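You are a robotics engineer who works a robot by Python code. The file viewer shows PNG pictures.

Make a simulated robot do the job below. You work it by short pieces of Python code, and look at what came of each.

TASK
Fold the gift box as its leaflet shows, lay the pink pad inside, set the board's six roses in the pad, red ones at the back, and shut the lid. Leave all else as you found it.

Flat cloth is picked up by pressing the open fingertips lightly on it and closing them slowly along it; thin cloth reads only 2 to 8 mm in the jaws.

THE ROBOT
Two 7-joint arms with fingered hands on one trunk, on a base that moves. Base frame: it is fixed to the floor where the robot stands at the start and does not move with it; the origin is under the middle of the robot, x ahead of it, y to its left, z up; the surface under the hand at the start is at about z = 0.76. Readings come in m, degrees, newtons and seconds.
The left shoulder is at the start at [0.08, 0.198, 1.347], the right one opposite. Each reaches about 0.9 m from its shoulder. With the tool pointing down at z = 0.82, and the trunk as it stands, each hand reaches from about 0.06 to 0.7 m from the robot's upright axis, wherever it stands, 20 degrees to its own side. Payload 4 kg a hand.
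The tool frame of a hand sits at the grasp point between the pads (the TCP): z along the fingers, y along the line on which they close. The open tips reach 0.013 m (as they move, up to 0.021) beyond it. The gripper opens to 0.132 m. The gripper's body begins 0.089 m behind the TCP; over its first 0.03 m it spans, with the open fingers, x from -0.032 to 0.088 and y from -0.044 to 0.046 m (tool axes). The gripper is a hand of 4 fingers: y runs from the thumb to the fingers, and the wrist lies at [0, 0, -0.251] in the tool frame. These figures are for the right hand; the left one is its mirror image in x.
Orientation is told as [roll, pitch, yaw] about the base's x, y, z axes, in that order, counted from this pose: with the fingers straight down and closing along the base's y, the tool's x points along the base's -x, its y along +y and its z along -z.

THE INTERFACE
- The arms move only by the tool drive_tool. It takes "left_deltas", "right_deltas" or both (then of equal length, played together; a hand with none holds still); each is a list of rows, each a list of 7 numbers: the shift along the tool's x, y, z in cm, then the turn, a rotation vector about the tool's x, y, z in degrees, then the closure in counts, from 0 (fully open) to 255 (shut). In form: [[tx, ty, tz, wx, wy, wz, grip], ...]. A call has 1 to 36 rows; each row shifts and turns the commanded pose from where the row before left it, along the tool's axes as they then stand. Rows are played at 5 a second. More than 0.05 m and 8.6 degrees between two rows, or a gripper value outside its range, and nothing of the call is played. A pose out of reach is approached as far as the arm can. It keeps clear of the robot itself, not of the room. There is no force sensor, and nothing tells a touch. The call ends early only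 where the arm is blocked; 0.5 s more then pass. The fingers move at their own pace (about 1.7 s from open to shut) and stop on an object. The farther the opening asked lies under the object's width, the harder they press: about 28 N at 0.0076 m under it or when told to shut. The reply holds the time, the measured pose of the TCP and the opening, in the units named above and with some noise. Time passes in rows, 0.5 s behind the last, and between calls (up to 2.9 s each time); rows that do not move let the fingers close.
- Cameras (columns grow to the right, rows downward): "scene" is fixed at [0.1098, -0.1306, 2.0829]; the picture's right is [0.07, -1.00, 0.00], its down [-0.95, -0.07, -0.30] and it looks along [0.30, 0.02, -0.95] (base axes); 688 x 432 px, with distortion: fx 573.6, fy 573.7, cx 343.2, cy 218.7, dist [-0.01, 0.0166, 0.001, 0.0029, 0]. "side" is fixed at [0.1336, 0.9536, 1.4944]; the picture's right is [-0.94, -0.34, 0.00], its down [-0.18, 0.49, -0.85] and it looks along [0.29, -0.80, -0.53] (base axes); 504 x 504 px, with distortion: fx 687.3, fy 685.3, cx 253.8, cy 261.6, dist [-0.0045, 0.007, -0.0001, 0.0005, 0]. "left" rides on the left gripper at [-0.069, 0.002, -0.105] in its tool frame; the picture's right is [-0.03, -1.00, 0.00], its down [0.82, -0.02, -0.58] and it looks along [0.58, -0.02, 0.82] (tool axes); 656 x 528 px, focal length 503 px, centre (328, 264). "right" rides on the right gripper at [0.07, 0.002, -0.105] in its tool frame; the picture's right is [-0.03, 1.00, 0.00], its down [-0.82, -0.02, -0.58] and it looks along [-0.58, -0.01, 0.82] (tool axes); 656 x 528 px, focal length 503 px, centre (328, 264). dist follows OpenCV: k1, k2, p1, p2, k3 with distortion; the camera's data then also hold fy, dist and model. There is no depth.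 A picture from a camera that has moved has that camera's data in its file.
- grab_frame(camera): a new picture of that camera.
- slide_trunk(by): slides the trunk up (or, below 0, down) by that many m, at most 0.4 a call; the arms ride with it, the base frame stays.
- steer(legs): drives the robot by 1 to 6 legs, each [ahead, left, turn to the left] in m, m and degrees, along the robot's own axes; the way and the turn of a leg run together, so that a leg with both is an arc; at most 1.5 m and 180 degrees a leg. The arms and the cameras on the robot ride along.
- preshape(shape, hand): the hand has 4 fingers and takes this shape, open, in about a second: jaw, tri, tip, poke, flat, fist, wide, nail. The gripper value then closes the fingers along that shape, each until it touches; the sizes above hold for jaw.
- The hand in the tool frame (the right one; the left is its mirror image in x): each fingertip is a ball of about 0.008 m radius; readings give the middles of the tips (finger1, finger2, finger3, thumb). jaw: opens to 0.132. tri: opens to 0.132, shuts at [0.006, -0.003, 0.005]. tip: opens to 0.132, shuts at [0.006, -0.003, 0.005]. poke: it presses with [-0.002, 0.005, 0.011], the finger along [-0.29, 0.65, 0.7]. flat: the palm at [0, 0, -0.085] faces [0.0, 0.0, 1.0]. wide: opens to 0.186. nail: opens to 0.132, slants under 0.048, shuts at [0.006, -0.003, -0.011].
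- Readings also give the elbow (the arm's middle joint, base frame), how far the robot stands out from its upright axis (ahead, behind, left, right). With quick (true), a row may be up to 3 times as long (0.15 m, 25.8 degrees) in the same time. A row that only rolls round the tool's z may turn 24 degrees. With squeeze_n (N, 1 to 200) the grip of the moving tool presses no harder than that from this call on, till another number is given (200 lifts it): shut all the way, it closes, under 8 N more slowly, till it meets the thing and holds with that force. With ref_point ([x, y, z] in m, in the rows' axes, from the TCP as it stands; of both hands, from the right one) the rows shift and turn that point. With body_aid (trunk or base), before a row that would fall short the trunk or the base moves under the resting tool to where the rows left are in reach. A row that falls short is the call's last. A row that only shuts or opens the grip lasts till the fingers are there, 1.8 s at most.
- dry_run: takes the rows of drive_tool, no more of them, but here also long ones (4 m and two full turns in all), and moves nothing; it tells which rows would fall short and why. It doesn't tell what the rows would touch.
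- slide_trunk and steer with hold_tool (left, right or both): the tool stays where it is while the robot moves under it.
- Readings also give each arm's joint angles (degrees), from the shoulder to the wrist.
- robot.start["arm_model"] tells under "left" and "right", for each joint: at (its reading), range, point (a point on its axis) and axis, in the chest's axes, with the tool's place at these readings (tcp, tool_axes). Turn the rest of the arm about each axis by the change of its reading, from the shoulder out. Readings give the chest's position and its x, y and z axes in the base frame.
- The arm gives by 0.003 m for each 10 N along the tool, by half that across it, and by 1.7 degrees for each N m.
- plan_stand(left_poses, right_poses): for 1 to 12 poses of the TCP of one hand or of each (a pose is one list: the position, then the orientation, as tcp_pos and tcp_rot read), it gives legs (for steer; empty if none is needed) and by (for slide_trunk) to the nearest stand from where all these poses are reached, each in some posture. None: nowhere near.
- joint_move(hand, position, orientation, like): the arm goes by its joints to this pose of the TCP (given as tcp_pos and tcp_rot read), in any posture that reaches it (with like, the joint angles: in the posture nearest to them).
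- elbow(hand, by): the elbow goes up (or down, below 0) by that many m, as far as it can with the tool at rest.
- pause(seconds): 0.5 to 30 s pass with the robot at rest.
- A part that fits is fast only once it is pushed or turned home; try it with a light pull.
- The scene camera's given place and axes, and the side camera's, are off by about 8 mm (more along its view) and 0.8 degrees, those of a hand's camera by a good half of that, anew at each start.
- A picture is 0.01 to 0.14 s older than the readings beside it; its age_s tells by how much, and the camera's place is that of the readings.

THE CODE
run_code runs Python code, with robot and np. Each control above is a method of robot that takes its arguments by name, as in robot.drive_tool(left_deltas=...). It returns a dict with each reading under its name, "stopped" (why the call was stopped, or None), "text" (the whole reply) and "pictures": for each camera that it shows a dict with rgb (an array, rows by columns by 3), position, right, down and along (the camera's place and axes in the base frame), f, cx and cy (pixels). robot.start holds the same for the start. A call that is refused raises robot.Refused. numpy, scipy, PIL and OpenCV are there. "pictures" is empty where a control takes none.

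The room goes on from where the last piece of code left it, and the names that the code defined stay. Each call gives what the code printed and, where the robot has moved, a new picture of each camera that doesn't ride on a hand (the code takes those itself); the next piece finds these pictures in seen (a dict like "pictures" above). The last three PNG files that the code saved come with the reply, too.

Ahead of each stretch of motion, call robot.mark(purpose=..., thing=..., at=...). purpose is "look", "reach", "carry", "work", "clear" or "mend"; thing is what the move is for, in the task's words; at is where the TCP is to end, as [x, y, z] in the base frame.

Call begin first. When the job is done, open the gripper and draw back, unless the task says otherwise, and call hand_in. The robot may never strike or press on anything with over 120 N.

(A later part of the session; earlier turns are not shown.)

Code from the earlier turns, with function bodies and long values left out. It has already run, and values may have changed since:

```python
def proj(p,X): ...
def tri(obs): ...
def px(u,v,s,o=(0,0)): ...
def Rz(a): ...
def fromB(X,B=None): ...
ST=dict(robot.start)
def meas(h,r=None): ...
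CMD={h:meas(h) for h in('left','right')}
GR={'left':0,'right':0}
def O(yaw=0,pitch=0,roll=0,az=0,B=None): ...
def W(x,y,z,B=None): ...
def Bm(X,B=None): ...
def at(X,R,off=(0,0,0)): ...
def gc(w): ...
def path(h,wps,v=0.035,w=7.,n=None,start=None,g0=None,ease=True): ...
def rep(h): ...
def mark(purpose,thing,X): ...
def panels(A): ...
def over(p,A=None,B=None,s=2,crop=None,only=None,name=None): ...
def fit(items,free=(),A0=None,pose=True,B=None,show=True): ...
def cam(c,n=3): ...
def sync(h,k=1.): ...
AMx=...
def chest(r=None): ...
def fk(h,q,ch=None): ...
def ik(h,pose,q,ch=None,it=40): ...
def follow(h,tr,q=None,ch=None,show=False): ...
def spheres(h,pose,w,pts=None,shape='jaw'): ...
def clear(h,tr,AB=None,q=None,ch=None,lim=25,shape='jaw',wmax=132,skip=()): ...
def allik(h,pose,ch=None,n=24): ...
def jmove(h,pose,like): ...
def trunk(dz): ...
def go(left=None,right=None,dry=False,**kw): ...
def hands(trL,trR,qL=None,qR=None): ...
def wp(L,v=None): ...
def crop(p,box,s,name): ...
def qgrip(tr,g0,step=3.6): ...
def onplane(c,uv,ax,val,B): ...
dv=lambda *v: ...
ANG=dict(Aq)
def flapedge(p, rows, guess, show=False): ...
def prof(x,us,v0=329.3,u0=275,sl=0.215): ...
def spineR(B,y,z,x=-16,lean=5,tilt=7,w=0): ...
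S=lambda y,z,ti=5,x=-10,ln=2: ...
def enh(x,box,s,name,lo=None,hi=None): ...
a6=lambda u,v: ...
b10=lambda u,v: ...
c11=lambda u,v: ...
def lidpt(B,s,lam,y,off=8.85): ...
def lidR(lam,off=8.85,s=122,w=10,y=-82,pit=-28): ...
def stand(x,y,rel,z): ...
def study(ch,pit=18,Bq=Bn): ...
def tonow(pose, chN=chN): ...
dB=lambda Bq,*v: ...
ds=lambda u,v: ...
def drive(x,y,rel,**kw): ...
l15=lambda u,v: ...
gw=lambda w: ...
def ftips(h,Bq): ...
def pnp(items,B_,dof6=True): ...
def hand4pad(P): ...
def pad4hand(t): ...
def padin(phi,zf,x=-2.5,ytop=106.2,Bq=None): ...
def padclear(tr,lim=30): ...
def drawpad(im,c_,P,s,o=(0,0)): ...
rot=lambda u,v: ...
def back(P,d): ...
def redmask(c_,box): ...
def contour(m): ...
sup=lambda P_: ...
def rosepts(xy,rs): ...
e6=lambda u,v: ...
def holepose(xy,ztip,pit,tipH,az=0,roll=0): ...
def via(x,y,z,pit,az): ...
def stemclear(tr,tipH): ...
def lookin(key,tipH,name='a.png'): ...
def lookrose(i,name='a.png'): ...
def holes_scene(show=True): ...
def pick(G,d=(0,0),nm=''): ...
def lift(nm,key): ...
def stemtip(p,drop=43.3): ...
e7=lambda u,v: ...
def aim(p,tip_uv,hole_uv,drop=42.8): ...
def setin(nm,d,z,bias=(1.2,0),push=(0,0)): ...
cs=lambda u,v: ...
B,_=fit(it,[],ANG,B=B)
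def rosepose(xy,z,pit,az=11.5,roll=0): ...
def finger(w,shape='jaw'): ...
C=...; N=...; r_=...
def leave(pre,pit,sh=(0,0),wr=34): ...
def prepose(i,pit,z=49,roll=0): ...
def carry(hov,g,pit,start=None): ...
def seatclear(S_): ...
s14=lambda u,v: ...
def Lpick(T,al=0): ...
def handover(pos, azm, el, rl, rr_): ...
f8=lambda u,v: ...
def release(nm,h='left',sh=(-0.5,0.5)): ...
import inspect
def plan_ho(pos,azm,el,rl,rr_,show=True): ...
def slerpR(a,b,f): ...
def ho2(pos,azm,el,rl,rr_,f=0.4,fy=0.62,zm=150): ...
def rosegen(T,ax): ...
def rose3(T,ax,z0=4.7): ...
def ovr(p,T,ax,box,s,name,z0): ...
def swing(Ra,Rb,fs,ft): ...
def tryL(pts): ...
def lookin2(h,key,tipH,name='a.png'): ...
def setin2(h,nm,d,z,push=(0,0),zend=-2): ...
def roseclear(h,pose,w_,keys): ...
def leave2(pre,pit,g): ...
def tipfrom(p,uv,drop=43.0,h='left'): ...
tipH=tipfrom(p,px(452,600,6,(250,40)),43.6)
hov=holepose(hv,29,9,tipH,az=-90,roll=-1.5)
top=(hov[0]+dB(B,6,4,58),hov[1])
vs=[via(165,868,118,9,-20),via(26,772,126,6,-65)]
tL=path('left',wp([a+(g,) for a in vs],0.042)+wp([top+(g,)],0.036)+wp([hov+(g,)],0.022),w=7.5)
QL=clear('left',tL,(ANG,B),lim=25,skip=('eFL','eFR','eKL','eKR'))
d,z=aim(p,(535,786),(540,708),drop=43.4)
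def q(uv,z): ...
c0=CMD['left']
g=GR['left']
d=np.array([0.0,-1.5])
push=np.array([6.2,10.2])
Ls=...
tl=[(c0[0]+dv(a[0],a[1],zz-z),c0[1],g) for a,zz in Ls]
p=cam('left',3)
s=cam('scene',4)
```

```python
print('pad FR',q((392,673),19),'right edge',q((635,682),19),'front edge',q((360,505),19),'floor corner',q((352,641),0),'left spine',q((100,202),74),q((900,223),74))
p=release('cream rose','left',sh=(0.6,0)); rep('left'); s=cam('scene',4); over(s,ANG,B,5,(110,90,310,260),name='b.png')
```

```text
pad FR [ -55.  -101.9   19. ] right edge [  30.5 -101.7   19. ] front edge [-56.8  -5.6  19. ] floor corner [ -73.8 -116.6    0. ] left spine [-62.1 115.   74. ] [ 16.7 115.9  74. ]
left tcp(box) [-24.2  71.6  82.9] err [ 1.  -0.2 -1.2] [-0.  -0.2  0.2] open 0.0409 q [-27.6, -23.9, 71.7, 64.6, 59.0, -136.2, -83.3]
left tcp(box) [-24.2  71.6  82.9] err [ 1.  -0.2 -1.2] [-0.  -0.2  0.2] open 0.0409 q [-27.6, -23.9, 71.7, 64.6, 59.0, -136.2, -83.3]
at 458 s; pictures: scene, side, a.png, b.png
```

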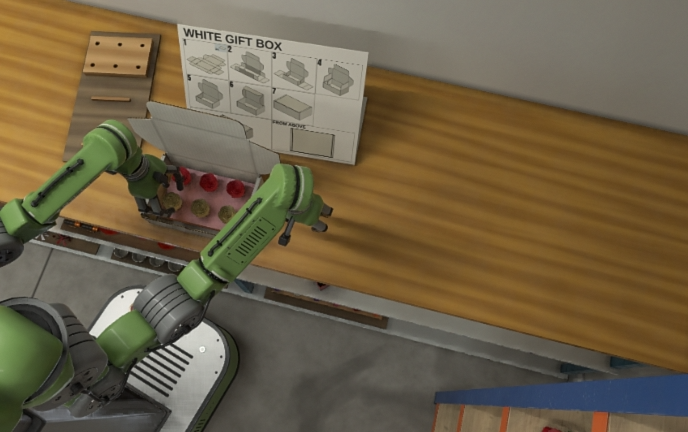

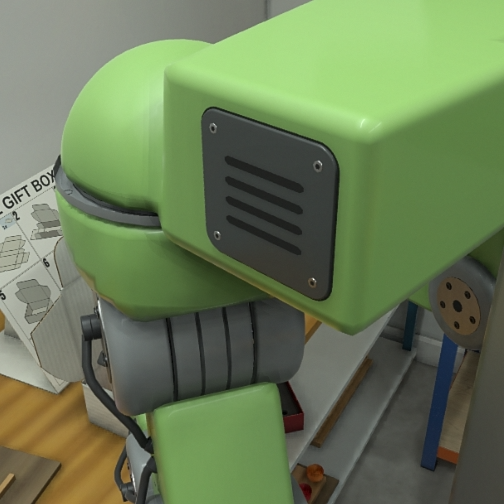

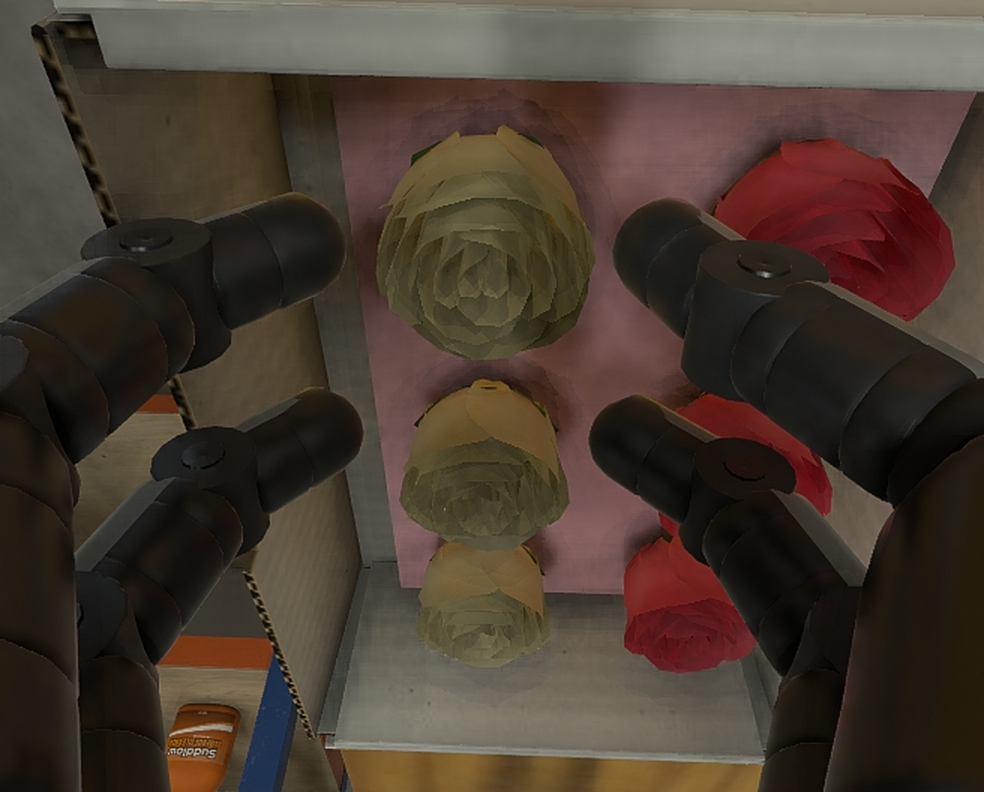

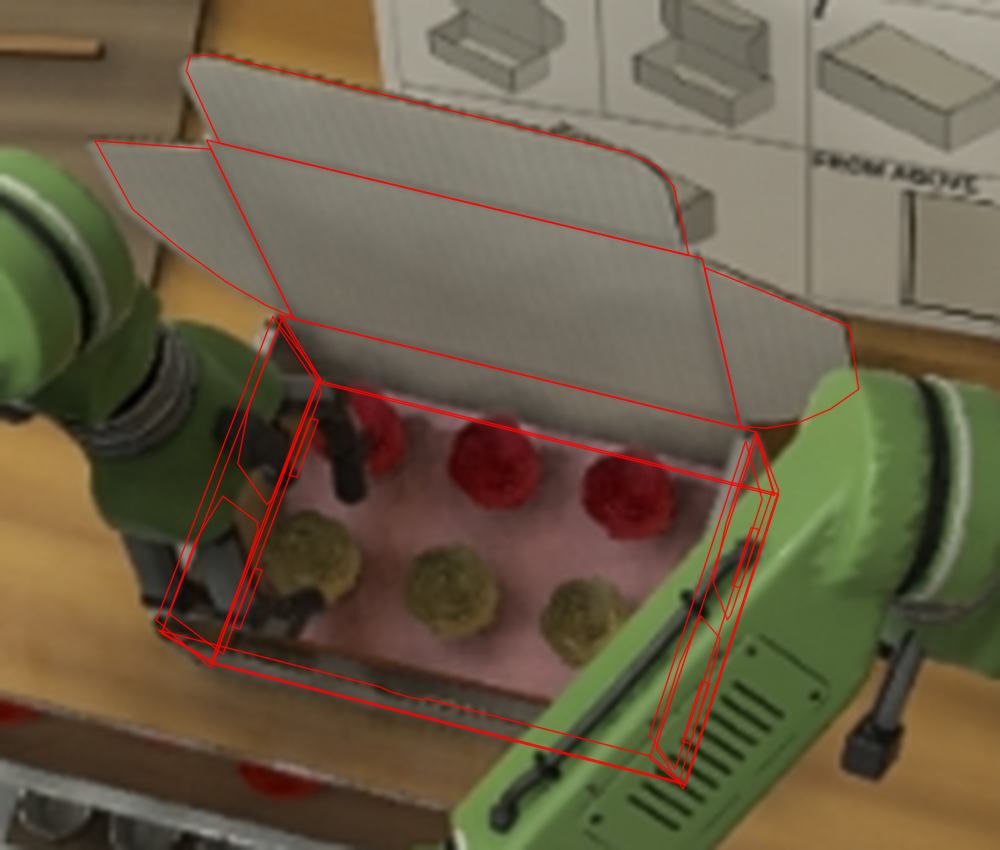

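```python
A0=dict(ANG); A0.update(K=90,lid=0,tuck=0,dL=0,dR=0)
Pp=panels(A0)
for k in ('lid','tuck','dL','dR','K','F','bL','aL','sL'): print(k,np.round(Pp[k],1).tolist())
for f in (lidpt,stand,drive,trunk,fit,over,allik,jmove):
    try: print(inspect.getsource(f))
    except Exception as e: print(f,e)
C,r_,N=spheres('left',(np.zeros(3),np.eye(3)),3)
for c,rr,n in zip(C,r_,N):
    if n not in('fing',): print(n,(c*1000).round(),round(rr*1000),end='; ')
print([( (c*1000).round().tolist(),round(rr*1000)) for c,rr,n in zip(C,r_,N) if n=='fing' and c[0]>0 and c[1]>0])
print(ST['trunk travel left (down, up)'],ST['chest position'],ST['robot x, y, heading'],AMx['left']['lim'],AMx['right']['lim'])
```

```text
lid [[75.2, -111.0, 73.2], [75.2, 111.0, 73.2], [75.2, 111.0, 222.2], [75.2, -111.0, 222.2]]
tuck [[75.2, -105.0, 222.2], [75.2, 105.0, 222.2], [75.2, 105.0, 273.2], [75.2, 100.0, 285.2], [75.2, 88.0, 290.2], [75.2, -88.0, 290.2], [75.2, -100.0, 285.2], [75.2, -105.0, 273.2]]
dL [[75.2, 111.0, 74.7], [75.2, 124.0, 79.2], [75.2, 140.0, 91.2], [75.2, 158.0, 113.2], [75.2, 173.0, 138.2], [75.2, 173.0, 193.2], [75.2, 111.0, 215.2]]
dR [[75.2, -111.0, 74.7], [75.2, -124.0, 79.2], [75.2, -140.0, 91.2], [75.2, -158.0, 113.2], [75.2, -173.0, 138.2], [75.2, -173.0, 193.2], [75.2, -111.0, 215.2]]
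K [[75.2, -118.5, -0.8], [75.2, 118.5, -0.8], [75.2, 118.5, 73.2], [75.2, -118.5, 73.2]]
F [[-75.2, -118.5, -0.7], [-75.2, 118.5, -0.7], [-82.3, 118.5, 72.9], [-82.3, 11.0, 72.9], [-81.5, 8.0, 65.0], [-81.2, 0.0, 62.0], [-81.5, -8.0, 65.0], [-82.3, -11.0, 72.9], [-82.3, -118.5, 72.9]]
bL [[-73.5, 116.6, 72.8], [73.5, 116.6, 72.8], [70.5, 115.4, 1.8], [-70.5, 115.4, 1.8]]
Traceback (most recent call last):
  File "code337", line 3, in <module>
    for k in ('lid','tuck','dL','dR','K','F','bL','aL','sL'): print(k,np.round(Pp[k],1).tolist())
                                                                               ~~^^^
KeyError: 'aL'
at 458 s; pictures: none, as the robot has not moved
```

```python
print(Pp.keys())
C,r_,N=spheres('left',(np.zeros(3),np.eye(3)),3)
for c,rr,n in zip(C,r_,N):
    if n not in('fing',): print(n,(c*1000).round(),round(rr*1000),end='; ')
print([( (c*1000).round().tolist(),round(rr*1000)) for c,rr,n in zip(C,r_,N) if n=='fing' and c[0]>0 and c[1]>0])
print(ST['trunk travel left (down, up)'],ST['chest position'],ST['robot x, y, heading'],AMx['left']['lim'],AMx['right']['lim'])
s=cam('scene',6); crop(s,(175,50,370,170),5,'a.png')
```

```text
dict_keys(['floor', 'F', 'K', 'lid', 'tuck', 'eFL', 'eKL', 'sL', 'bL', 'dL', 'slotL1', 'slotL-1', 'eFR', 'eKR', 'sR', 'bR', 'dR', 'slotR1', 'slotR-1'])
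tip [18. 20. -6.] 8; tip [18. 14. -1.] 8; tip [18. 10.  5.] 8; tip [ 18. -20.  -6.] 8; tip [ 18. -14.  -1.] 8; tip [ 18. -10.   5.] 8; tip [-18.  20.  -6.] 8; tip [-18.  14.  -1.] 8; tip [-18.  10.   5.] 8; tip [-18. -20.  -6.] 8; tip [-18. -14.  -1.] 8; tip [-18. -10.   5.] 8; body [ -20.  -30. -102.] 16; body [ -20.  -30. -125.] 16; body [ -20.    0. -102.] 16; body [ -20.    0. -125.] 16; body [ -20.   30. -102.] 16; body [ -20.   30. -125.] 16; body [   0.  -30. -102.] 16; body [   0.  -30. -125.] 16; body [   0.    0. -102.] 16; body [   0.    0. -125.] 16; body [   0.   30. -102.] 16; body [   0.   30. -125.] 16; body [  20.  -30. -102.] 16; body [  20.  -30. -125.] 16; body [  20.    0. -102.] 16; body [  20.    0. -125.] 16; body [  20.   30. -102.] 16; body [  20.   30. -125.] 16; body [   0.    0. -150.] 36; body [   0.    0. -185.] 36; wrist [   0.    0. -215.] 42; wrist [   0.    0. -255.] 56; cam [ -74.    0. -112.] 19; cam [ -50.    0. -115.] 10; body [  36.    0. -130.] 14; [([18.0, 33.0, -90.0], 10), ([18.0, 34.0, -78.0], 10), ([18.0, 35.0, -66.0], 10), ([18.0, 36.0, -53.0], 10), ([18.0, 37.0, -41.0], 10), ([18.0, 34.0, -34.0], 9), ([18.0, 31.0, -26.0], 9), ([18.0, 28.0, -19.0], 9), ([18.0, 24.0, -12.0], 8)]
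[-0.664, 0.176] [0.1372, 0.5032, 1.2513] [0.1368, 0.5065, -24.1] [[-107.  107.]
 [ -66.  124.]
 [ -26.   95.]
 [   2.  147.]
 [-164.  164.]
 [-164.  164.]
 [-172.  172.]] [[-107.  107.]
 [ -66.  124.]
 [ -26.   95.]
 [   2.  147.]
 [-164.  164.]
 [-164.  164.]
 [-172.  172.]]
at 458 s; pictures: a.png
```

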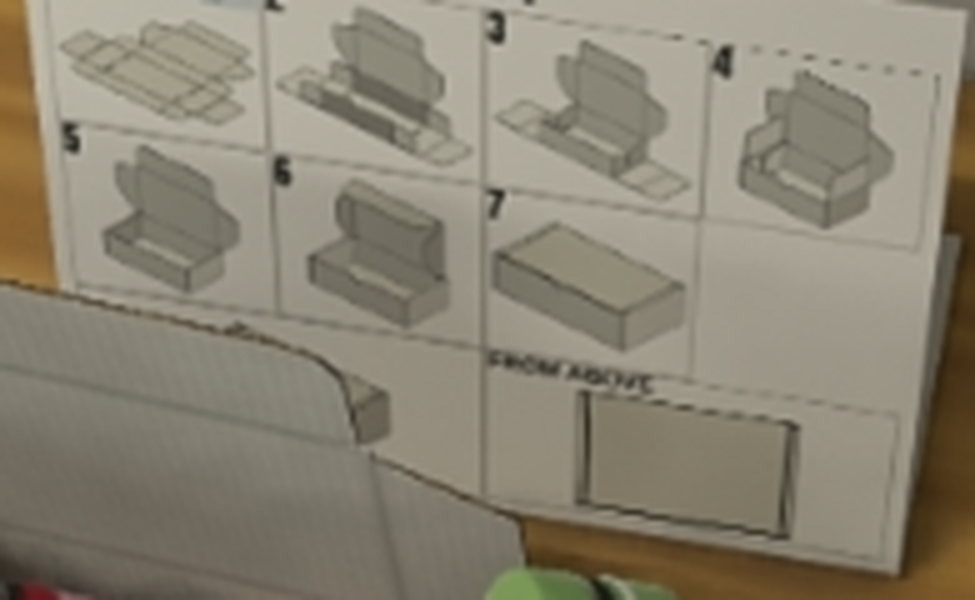

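```python
HG=np.array([79.9,0,73.1]); EY=np.array([0,1.,0])
def en(lam): l_=np.radians(lam); return np.array([-np.sin(l_),0,np.cos(l_)]),np.array([-np.cos(l_),0,-np.sin(l_)])
def mkpose(X,x,z,Bq=None,off=(0,0,5)):
    Bq=Bq or B; R_=Bq[1]@np.c_[x,np.cross(z,x),z]; return at(W(*X,Bq),R_,off)
def flap(h,lam,phi,s=116,d=34,tl=14,Bq=None,dm=0):
    sg=1 if h=='left' else -1; e,n=en(lam); ph=np.radians(phi); t_=np.radians(tl)
    f=sg*EY*np.cos(ph)+n*np.sin(ph); m=n*np.cos(ph)-sg*EY*np.sin(ph)
    X=HG+s*e+sg*111*EY+d*f+dm*m; z=-(e*np.cos(t_)+f*np.sin(t_)); c=f*np.cos(t_)-e*np.sin(t_)
    return mkpose(X,-sg*c,z,Bq)
def tuckpt(lam,tau,a,off=0,y=0):
    e,n=en(lam); t_,nt=en(lam+tau); return HG+149*e+a*t_+off*nt+y*EY
def hdir(ang,yaw=0):
    z=-en(ang)[0]; return Rz(yaw)@z
def tpose(X,ang,off=(0,0,5),camside=-1,h='right'):
    z=-en(ang)[0]; x=camside*EY*(1 if h=='right' else -1); return mkpose(X,x,z,None,off)
def seqs():
    out={}
    for h in('left','right'):
        out[h]=[back(flap(h,-7,0),45)]+[flap(h,-7,p_) for p_ in range(0,101,10)]+[flap(h,l_,100) for l_ in range(0,56,5)]+[back(flap(h,55,90),d_) for d_ in(0,30,60,100)]
    return out
SQ=seqs()
tk=[back(tpose(tuckpt(55,0,58),72),40)]+[tpose(tuckpt(55,t_,58),72) for t_ in(0,15,30,45)]+[tpose(tuckpt(55,t_,50,-25),60) for t_ in(60,80,105)]+[tpose(tuckpt(68,102,45,-25),58)]
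bs=at(W(107,25,64,B),O(yaw=180,pitch=-12,B=B),(0,0,5))
for x_ in(-520,-560,-600,-640):
  for z_ in(1.28,1.35,1.42):
    ch=stand(x_,566,0,z_); o=[]
    for h,q0,tr in(('left',[-10,-20,60,70,54,-135,-80],SQ['left']),('right',[-10,-20,60,70,54,-135,-140],SQ['right']),('right',[0,-10,50,90,0,-60,-140],tk),('left',[-20,0,60,50,30,-120,10],[bs])):
        q,_,_=ik(h,tr[0],q0,ch,100); Q,E,_=follow(h,[t+(0,) for t in tr],q,ch); lim=AMx[h]['lim']
        o.append((round(E.max(),1),int(np.minimum(Q-lim[:,0],lim[:,1]-Q).min()),int(Q[:,1].min()),int(Q[Q[:,1].argmin(),0])))
    print(x_,z_,o)
```

```text
-520 1.28 [(np.float64(0.1), 13, -52, -50), (np.float64(0.1), 13, -52, -49), (np.float64(0.1), 24, -41, -70), (np.float64(0.0), 38, 19, -19)]
-520 1.35 [(np.float64(0.1), 14, -51, -50), (np.float64(0.1), 13, -52, -49), (np.float64(0.0), 27, -38, -70), (np.float64(0.0), 34, 23, -19)]
-520 1.42 [(np.float64(0.1), 23, -42, -50), (np.float64(0.1), 17, -48, -49), (np.float64(0.0), 33, -32, -70), (np.float64(0.0), 24, 33, -19)]
-560 1.28 [(np.float64(0.1), 14, -51, -37), (np.float64(0.1), 13, -52, -36), (np.float64(0.1), 26, -39, -60), (np.float64(0.0), 29, 32, -18)]
-560 1.35 [(np.float64(0.1), 19, -46, -37), (np.float64(0.1), 14, -51, -36), (np.float64(0.0), 30, -35, -60), (np.float64(0.0), 23, 39, -18)]
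-560 1.42 [(np.float64(0.1), 18, -37, -37), (np.float64(0.1), 16, -43, -36), (np.float64(0.1), 36, -29, -60), (np.float64(15.2), 18, 51, -18)]
-600 1.28 [(np.float64(223.4), 0, 44, -44), (np.float64(224.2), 0, 44, -43), (np.float64(0.1), 30, -35, -52), (np.float64(0.0), 18, 52, -17)]
-600 1.35 [(np.float64(178.3), 0, 40, -41), (np.float64(18.2), 15, -33, -28), (np.float64(0.1), 34, -31, -52), (np.float64(16.2), 18, 57, -17)]
-600 1.42 [(np.float64(34.6), 11, -29, -29), (np.float64(34.5), 16, -25, -28), (np.float64(0.0), 39, -26, -52), (np.float64(44.9), 16, 54, -17)]
-640 1.28 [(np.float64(46.7), 6, -28, -24), (np.float64(214.1), 0, 47, -37), (np.float64(0.1), 35, -30, -45), (np.float64(25.5), 18, 64, -15)]
-640 1.35 [(np.float64(54.2), 17, -24, -24), (np.float64(53.6), 18, -24, -23), (np.float64(0.1), 38, -27, -45), (np.float64(47.4), 17, 61, -15)]
-640 1.42 [(np.float64(123.2), 0, 41, -31), (np.float64(123.7), 0, 40, -30), (np.float64(0.1), 38, -21, -45), (np.float64(75.4), 11, 64, -15)]
at 458 s; pictures: none, as the robot has not moved
```

```python
mark('clear','cream rose',meas('left')[0]+[0,0,0.09])
trunk(0.09)
mark('reach','dust flaps of the lid',flap('left',-7,0)[0])
drive(-542,566,0); rep('left'); rep('right'); print(ST['chest position'])
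s=cam('scene',6); sd=cam('side',6)
over(s,ANG,B,5,(110,90,310,260),name='a.png'); over(sd,ANG,B,2,None,name='b.png')
```

```text
left tcp(box) [-24.6  71.4 172.9] err [ 0.6 -0.4 -1.2] [ 0.1 -0.1  0.2] open 0.0409 q [-27.6, -23.2, 70.9, 65.3, 60.0, -137.5, -82.3]
right tcp(box) [   1.9 -249.5  193.4] err [-0.  -0.9 -1.6] [ 0.1 -0.3  0.3] open 0.0417 q [16.9, -10.5, 79.1, 39.8, 49.1, -128.7, -70.3]
leg [-0.089 -0.212] stopped None now B0 [-543.6  563.9] -0.3
left tcp(box) [-122.5  -19.9  173.7] err [0. 0. 0.] [0. 0. 0.] open 0.0409 q [-27.7, -23.3, 71.1, 65.4, 60.0, -137.6, -82.2]
right tcp(box) [ -11.7 -323.4  193.8] err [0. 0. 0.] [0. 0. 0.] open 0.0417 q [16.8, -10.6, 79.3, 39.8, 49.2, -128.9, -70.1]
[-0.0089, 0.3245, 1.3372]
at 463 s; pictures: scene, side, a.png, b.png
```

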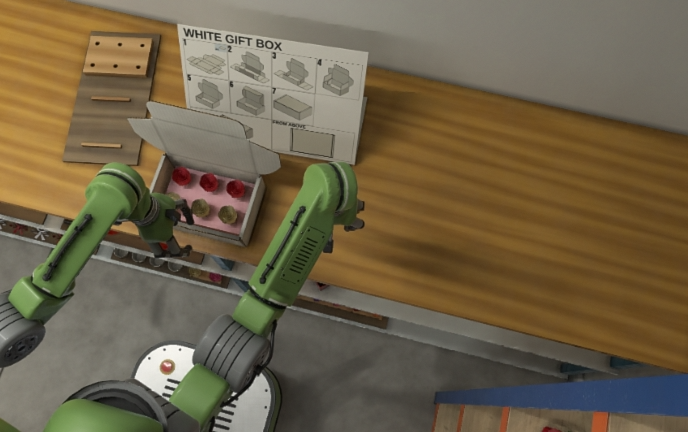

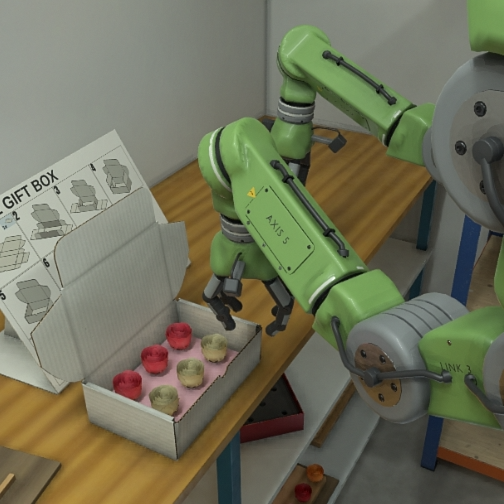

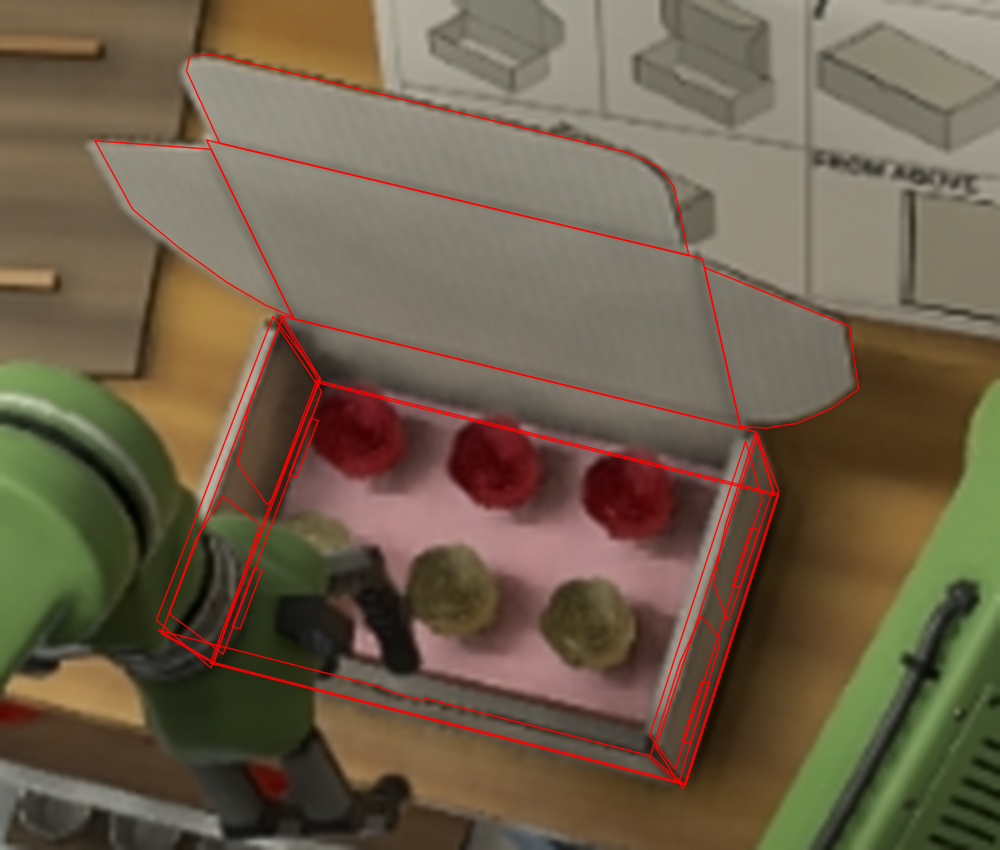

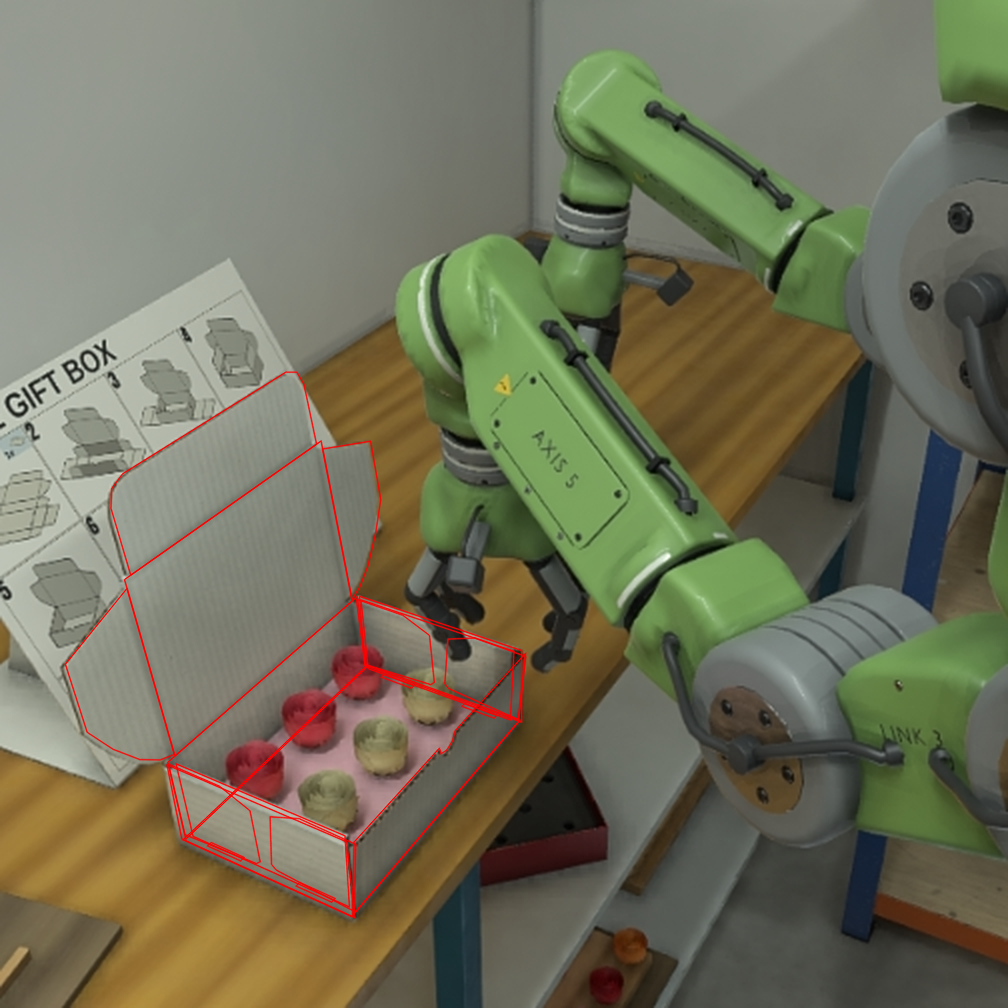

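```python
enh(s,(115,90,295,190),6,'a.png'); enh(sd,(20,175,270,470),4,'b.png')
```

```text
at 463 s; pictures: a.png, b.png
```

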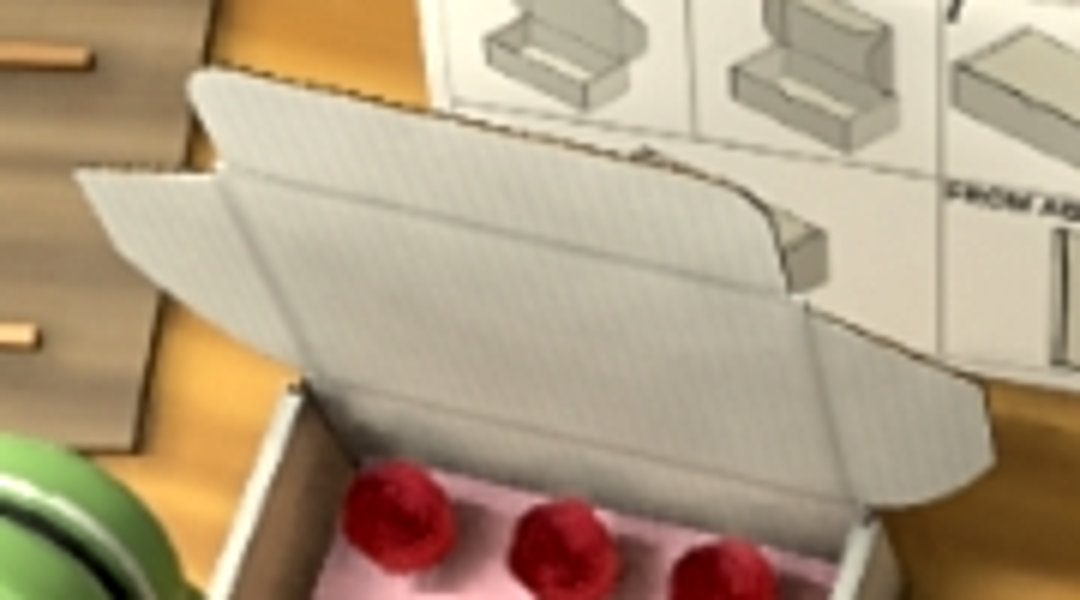

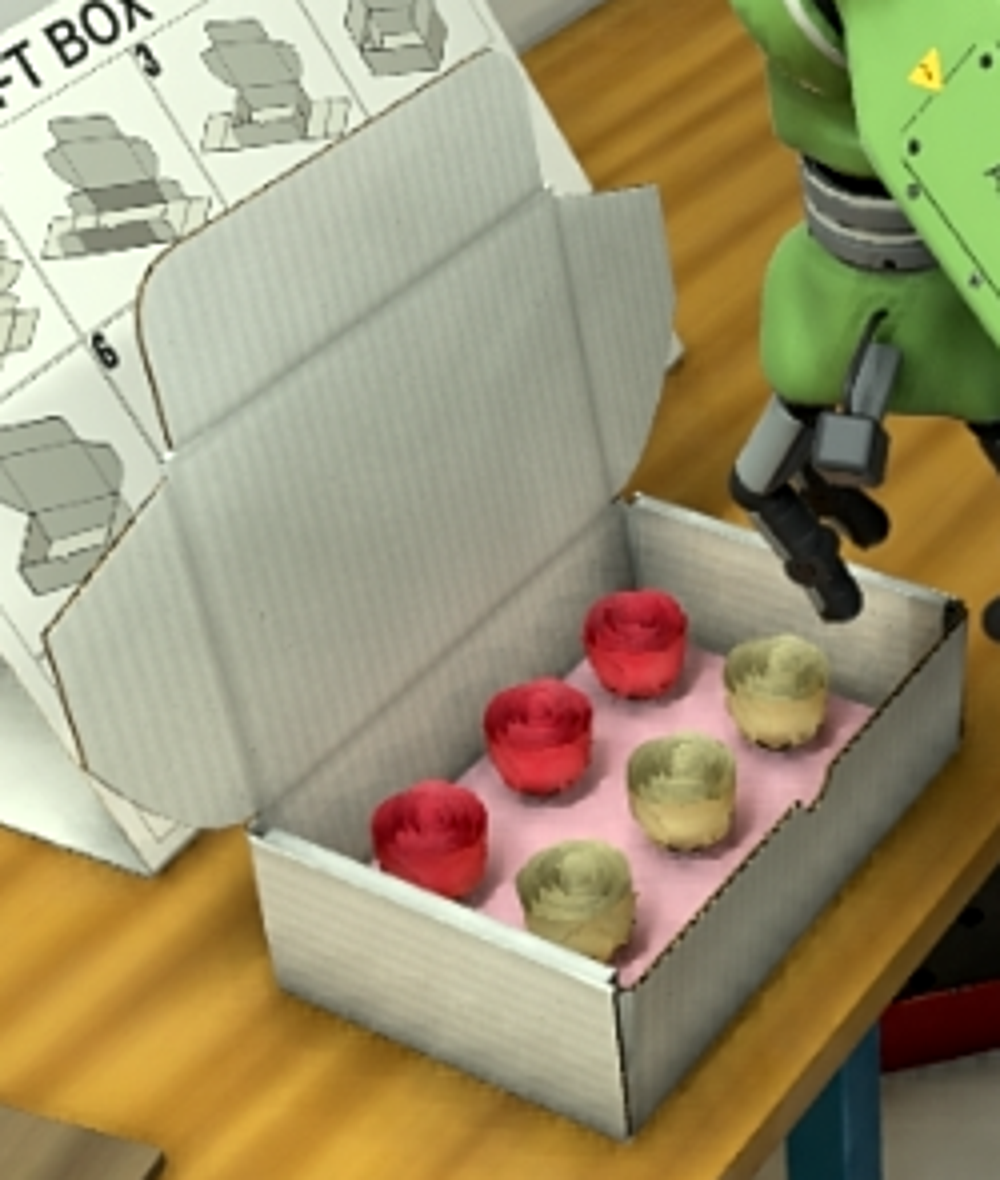

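```python
a6=lambda u,v:px(u,v,6,(115,90)); b4=lambda u,v:px(u,v,4,(20,175))
items=[(s,a6(76,173),'dL',5),(s,a6(117,249),'dL',4),(s,a6(983,386),'dR',5),(s,a6(995,463),'dR',4),(s,a6(300,83),'tuck',(4,5)),(s,a6(600,157),'tuck',(4,5)),
(s,a6(806,305),'dR',6),(s,a6(790,293),'tuck',0),
(sd,b4(45,635),'dL',5),(sd,b4(84,768),'dL',4),(sd,b4(656,186),'dR',5),(sd,b4(675,300),'dR',4),(sd,b4(300,165),'tuck',(4,5)),(sd,b4(450,70),'tuck',(4,5)),(sd,b4(172,452),'tuck',1),(sd,b4(165,480),'dL',6),
(sd,b4(622,990),'F',2),(sd,b4(963,604),'F',8),(sd,b4(628,1135),'F',1),(sd,b4(257,818),'lid',1),(sd,b4(620,500),'lid',0),(sd,b4(800,803),'F',3),(sd,b4(832,765),'F',7)]
Bn,An=fit(items,('F','K','lid','tuck','dL','dR'),ANG,B=B); print(Bm(Bn[0],B))
Pq=panels(An); print(Pq['lid'].round(1),Pq['dL'][5],Pq['dR'][5])
print(Bm(tri([(s,a6(76,173)),(sd,b4(45,635))])[0] if False else W(0,0,0,B),B))
```

```text
pose [0.5236 0.244  0.7624] -9.0 in B0 [ -2.6 566.1   0. ] {'F': np.float64(85.4), 'K': np.float64(83.5), 'lid': np.float64(-0.4), 'tuck': np.float64(1.5), 'dL': np.float64(-1.0), 'dR': np.float64(1.6)} res [0.9 0.7 0.3 0.4 0.4 0.4 1.2 0.7 0.4 1.1 0.5 0.3 0.1 0.1 0.5 0.4 1.3 1.6
 0.4 0.9 1.8 1.3 1.1]
[-1.6  2.5  0. ]
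[[  83.5 -111.    72.8]
 [  83.5  111.    72.8]
 [ 101.3  111.   220.8]
 [ 101.3 -111.   220.8]] [ 98.97892897 173.00436382 191.83263163] [  96.17260438 -172.95425103  192.17022859]
[0. 0. 0.]
at 463 s; pictures: none, as the robot has not moved
```

```python
enh(s,(155,140,270,190),9,'a.png',lo=60,hi=170); enh(sd,(70,285,200,395),8,'b.png',lo=70,hi=190)
for A_,B_ in((An,Bn),(ANG,B)):
    Pq=fromB(panels(A_)['lid']/1000,B_)
    print(((proj(s,Pq[:2])+0.5-[155,140])*9-0.5).round(),((proj(sd,Pq[:2])+0.5-[70,285])*8-0.5).round())
```

```text
[[921. 307.]
 [116. 115.]] [[828. 128.]
 [120. 752.]]
[[928. 320.]
 [123. 123.]] [[848. 123.]
 [139. 744.]]
at 463 s; pictures: a.png, b.png
```

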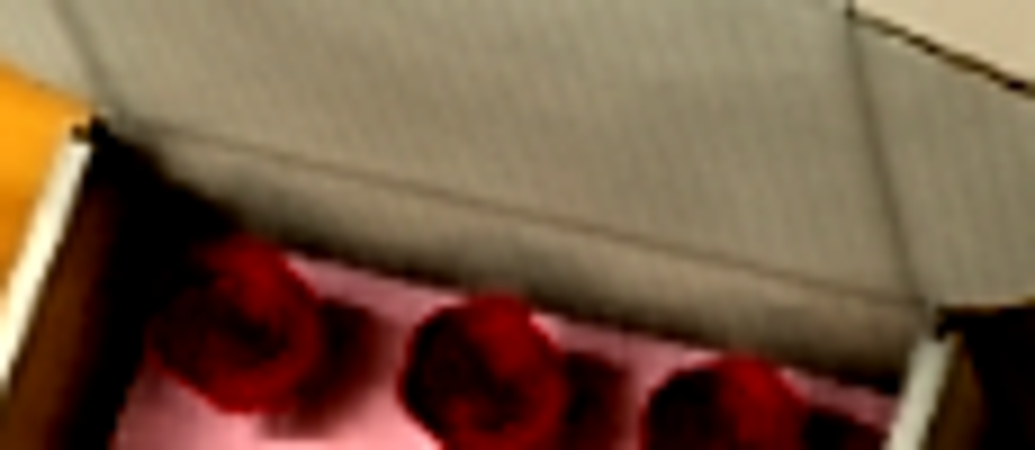

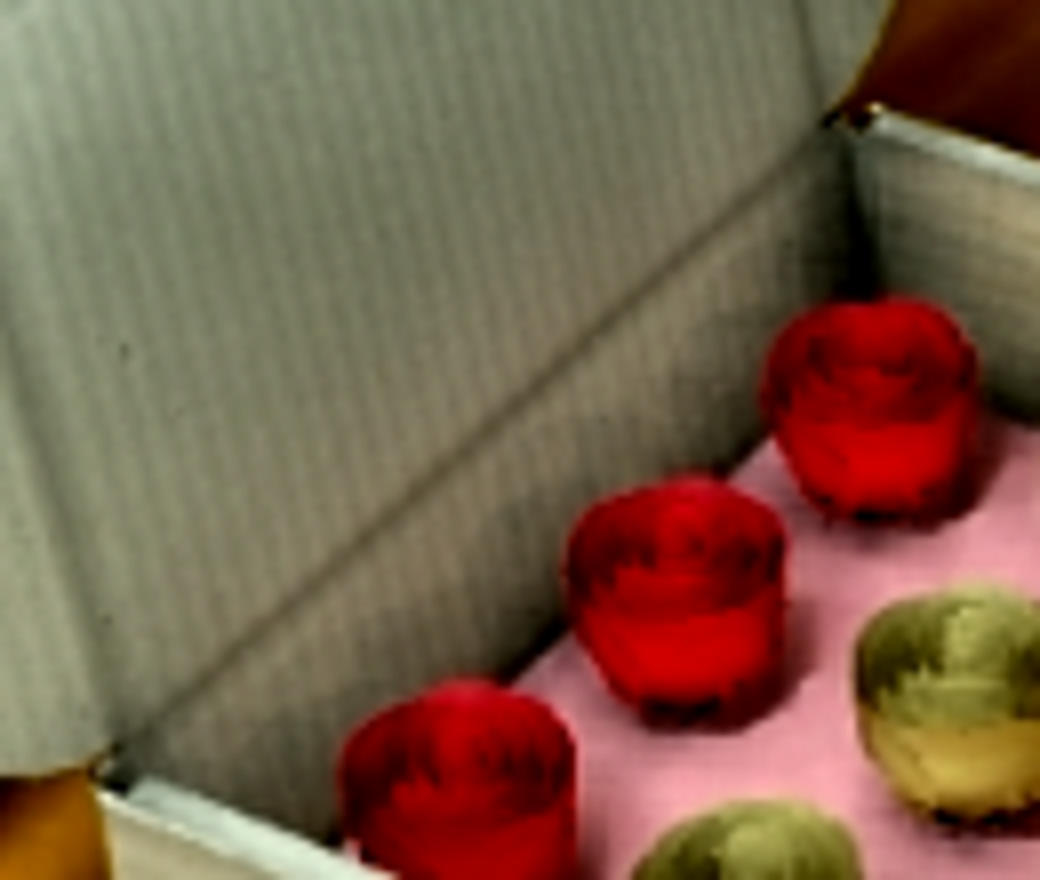

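```python
B=BX=Bn; ANG=An; HG=np.array([83.5,0,72.8]); L0=-6.9
gO=gc(36); TR={}
for h,sg in(('left',1),('right',-1)):
    pre=back(flap(h,L0,0,tl=14),48); c0=CMD[h]
    mid=(W(10,150,243,B) if h=='left' else W(45,-235,240,B),slerpR(c0[1],pre[1],0.65))
    TR[h]=path(h,wp([mid+(gO,),pre+(gO,)],0.038),w=7,n=13); TR[h]=qgrip(TR[h],GR[h])
    Q=clear(h,TR[h],(ANG,B),lim=30); print(Q[:,:2].round().astype(int).T.tolist(),len(TR[h]))
    seq=[flap(h,L0,0)+(gO,)]+[flap(h,L0,p_)+(255,) for p_ in range(0,101,10)]+[flap(h,l_,100)+(255,) for l_ in range(0,56,5)]
    AB=[(ANG,B)]+[(dict(ANG,dL=p_,dR=p_),B) for p_ in range(0,101,10)]+[(dict(ANG,dL=100,dR=100,lid=l_+6.5),B) for l_ in range(0,56,5)]
    Q2=clear(h,seq,AB,q=Q[-1],lim=20,skip=('dL','dR','eFL','eFR','eKL','eKR')); print(Q2[::3].round().astype(int).tolist()); TR[h+'2']=seq; TR[h+'q']=Q[-1]
print(hands(TR['left'],TR['right']),hands(TR['left2'],TR['right2'],TR['leftq'],TR['rightq']))
go(left=TR['left']+TR['left2'][:2],right=TR['right']+TR['right2'][:2],dry=True)
```

```text
left maxerr 0.0 at 11 margins [82. 41. 10. 19. 87. 11. 47.] end [   2.   44.   36.   21.   67. -138. -125.] maxstep 12.0
   {'dL/tip': (26, 10), 'lid/tip': (27, 10), 'tuck/tip': (28, 10)}
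[[-25, -21, -15, -11, -7, -4, -1, 0, 1, 2, 2, 2, 2], [-24, -25, -25, -23, -20, -15, -9, -2, 7, 16, 27, 37, 44]] 13
left maxerr 0.1 at 21 margins [ 79.  22.  23.  24. 101.  32.  43.] end [-28. -40.  36.  87. -51. -38.  -3.] maxstep 15.0
   {'lid/tip': (6, 23), 'lid/fing': (7, 20), 'tuck/fing': (9, 23), 'bL/tip': (14, 23), 'tuck/tip': (15, 23), 'sL/tip': (15, 23), 'tuck/body': (17, 21), 'sL/fing': (17, 23), 'bL/fing': (18, 23)}
[[1, 41, 31, 26, 63, -132, -129], [1, 28, 44, 30, 61, -131, -109], [-2, 14, 57, 35, 54, -127, -80], [-8, 9, 64, 34, 45, -124, -49], [-12, -3, 70, 41, 34, -117, -29], [-15, -25, 71, 64, 21, -99, -35], [-20, -39, 62, 81, 3, -75, -36], [-24, -44, 49, 87, -23, -49, -25]]
right maxerr 0.0 at 11 margins [90. 57. 16. 19. 95. 22. 46.] end [   2.   44.   36.   21.   66. -137. -126.] maxstep 9.0
   {}
[[17, 17, 16, 15, 14, 13, 11, 10, 8, 6, 4, 3, 2], [-9, -7, -5, -2, 1, 5, 9, 14, 19, 25, 32, 40, 44]] 13
right maxerr 0.1 at 21 margins [ 78.  22.  22.  23. 102.  33.  42.] end [-29. -40.  37.  86. -51. -39.  -2.] maxstep 15.0
   {'lid/tip': (6, 23), 'lid/fing': (7, 20), 'tuck/fing': (9, 23), 'bR/tip': (13, 23), 'tuck/tip': (15, 23), 'sR/tip': (15, 23), 'tuck/body': (17, 21), 'sR/fing': (17, 23), 'bR/fing': (17, 23)}
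[[0, 41, 31, 25, 62, -131, -130], [0, 28, 45, 29, 61, -130, -109], [-3, 15, 58, 33, 54, -126, -80], [-9, 9, 64, 33, 44, -123, -49], [-13, -3, 71, 40, 34, -117, -29], [-17, -25, 72, 63, 20, -99, -34], [-21, -40, 64, 79, 2, -74, -36], [-26, -44, 50, 85, -24, -50, -24]]
(216, 0, 'body', 'elbow') (76, 11, 'wrist', 'wrist')
dry 15 every row is in reach
left fingertips at the last pose, as now bent (base frame): [[0.617, 0.395, 0.949], [0.612, 0.361, 0.958], [0.669, 0.352, 0.951], [0.674, 0.387, 0.942]]
right fingertips at the last pose, as now bent (base frame): [[0.565, 0.075, 0.951], [0.572, 0.11, 0.959], [0.628, 0.101, 0.952], [0.622, 0.065, 0.944]]
at 463 s; pictures: scene, side
```

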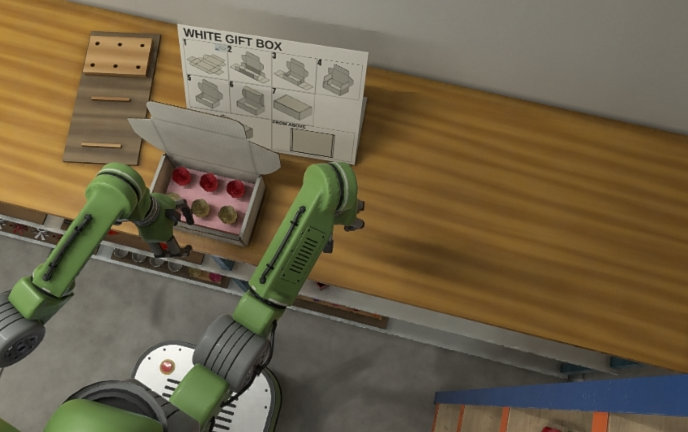

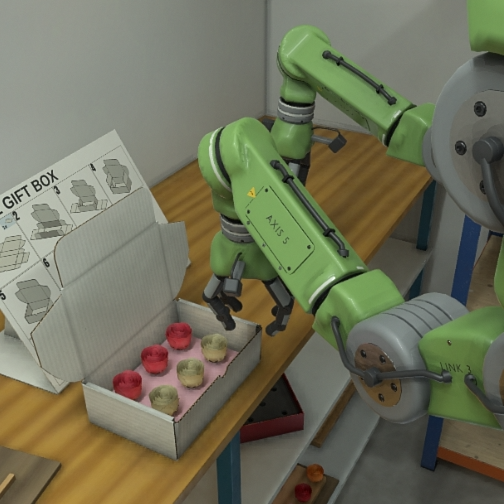

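```python
ch=chest()
for q_ in([-24,-44,49,87,-23,-49,-25],[-28,-40,36,87,-51,-38,-3],[-12,-35,85,71,60,-152,3],[10,-38,60,80,60,-130,3],[29,-27,73,67,42,-120,-52],[-45,-20,81,43,33,-122,10]):
    p_,R_,pts,ax=fk('left',q_,ch); print(q_[:4],[((a-ch[0])@ch[1]*1000).round().tolist() for a in pts[[0,1,2,3,4]]])
print((np.array(ST['left_elbow'])-ch[0])@ch[1]*1000,ST['left_joint angles'])
for tl_ in(14,8):
  for lamE in(50,55):
    Q,E,PT=follow('left',[flap('left',L0,0,tl=tl_)+(0,)]+[flap('left',L0,p_,tl=tl_)+(0,) for p_ in range(0,101,10)]+[flap('left',l_,100,tl=tl_)+(0,) for l_ in range(0,lamE+1,5)],TR['leftq']); print(tl_,lamE,E.max().round(1),Q[-1].round(),Q[:,1].min().round())
```

```text
[-24, -44, 49, 87] [[77.0, 199.0, 100.0], [77.0, 199.0, 0.0], [-29.0, 246.0, -121.0], [17.0, 225.0, -285.0], [108.0, 185.0, -317.0]]
[-28, -40, 36, 87] [[77.0, 199.0, 100.0], [77.0, 199.0, 0.0], [-18.0, 249.0, -129.0], [4.0, 238.0, -299.0], [86.0, 194.0, -346.0]]
[-12, -35, 85, 71] [[77.0, 199.0, 100.0], [77.0, 199.0, 0.0], [-17.0, 219.0, -138.0], [132.0, 187.0, -218.0], [232.0, 166.0, -198.0]]
[10, -38, 60, 80] [[77.0, 199.0, 100.0], [77.0, 199.0, 0.0], [-24.0, 181.0, -132.0], [71.0, 197.0, -274.0], [172.0, 215.0, -289.0]]
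[29, -27, 73, 67] [[77.0, 199.0, 100.0], [77.0, 199.0, 0.0], [11.0, 162.0, -150.0], [139.0, 232.0, -240.0], [229.0, 283.0, -235.0]]
[-45, -20, 81, 43] [[77.0, 199.0, 100.0], [77.0, 199.0, 0.0], [37.0, 239.0, -158.0], [153.0, 123.0, -207.0], [226.0, 50.0, -218.0]]
[ 148.1139256   160.84023724 -238.32786897] [-27.7, -23.3, 71.1, 65.4, 60.0, -137.6, -82.2]
14 50 0.1 [-26. -43.  43.  87. -36. -42. -16.] -44.0
14 55 0.1 [-28. -40.  36.  87. -51. -38.  -3.] -44.0
8 50 0.1 [-24. -45.  51.  85. -22. -47. -27.] -46.0
8 55 0.1 [-25. -44.  45.  85. -35. -40. -17.] -46.0
at 463 s; pictures: none, as the robot has not moved
```

```python
mark('reach','dust flaps of the lid',flap('left',L0,0)[0])
go(left=TR['left'],right=TR['right'])
p=cam('left',3); r=cam('right',3); s=cam('scene',3)
over(p,ANG,B,1.5,None,only=('dL','lid','tuck','sL','K'),name='a.png'); over(r,ANG,B,1.5,None,only=('dR','lid','tuck','sR','K'),name='b.png')
```

```text
left tcp(box) [103.7 160.8 239.1] err [0.1 3.  0.1] [-0. -0.  0.] open 0.0358 q [2.5, 42.3, 33.8, 27.0, 69.8, -141.7, -122.2]
right tcp(box) [ 104.2 -154.5  240.6] err [0.6 3.3 1.6] [-0.4  0.2  0.2] open 0.0356 q [1.2, 42.0, 38.0, 21.3, 66.7, -138.1, -124.6]
at 466 s; pictures: scene, side, a.png, b.png
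```

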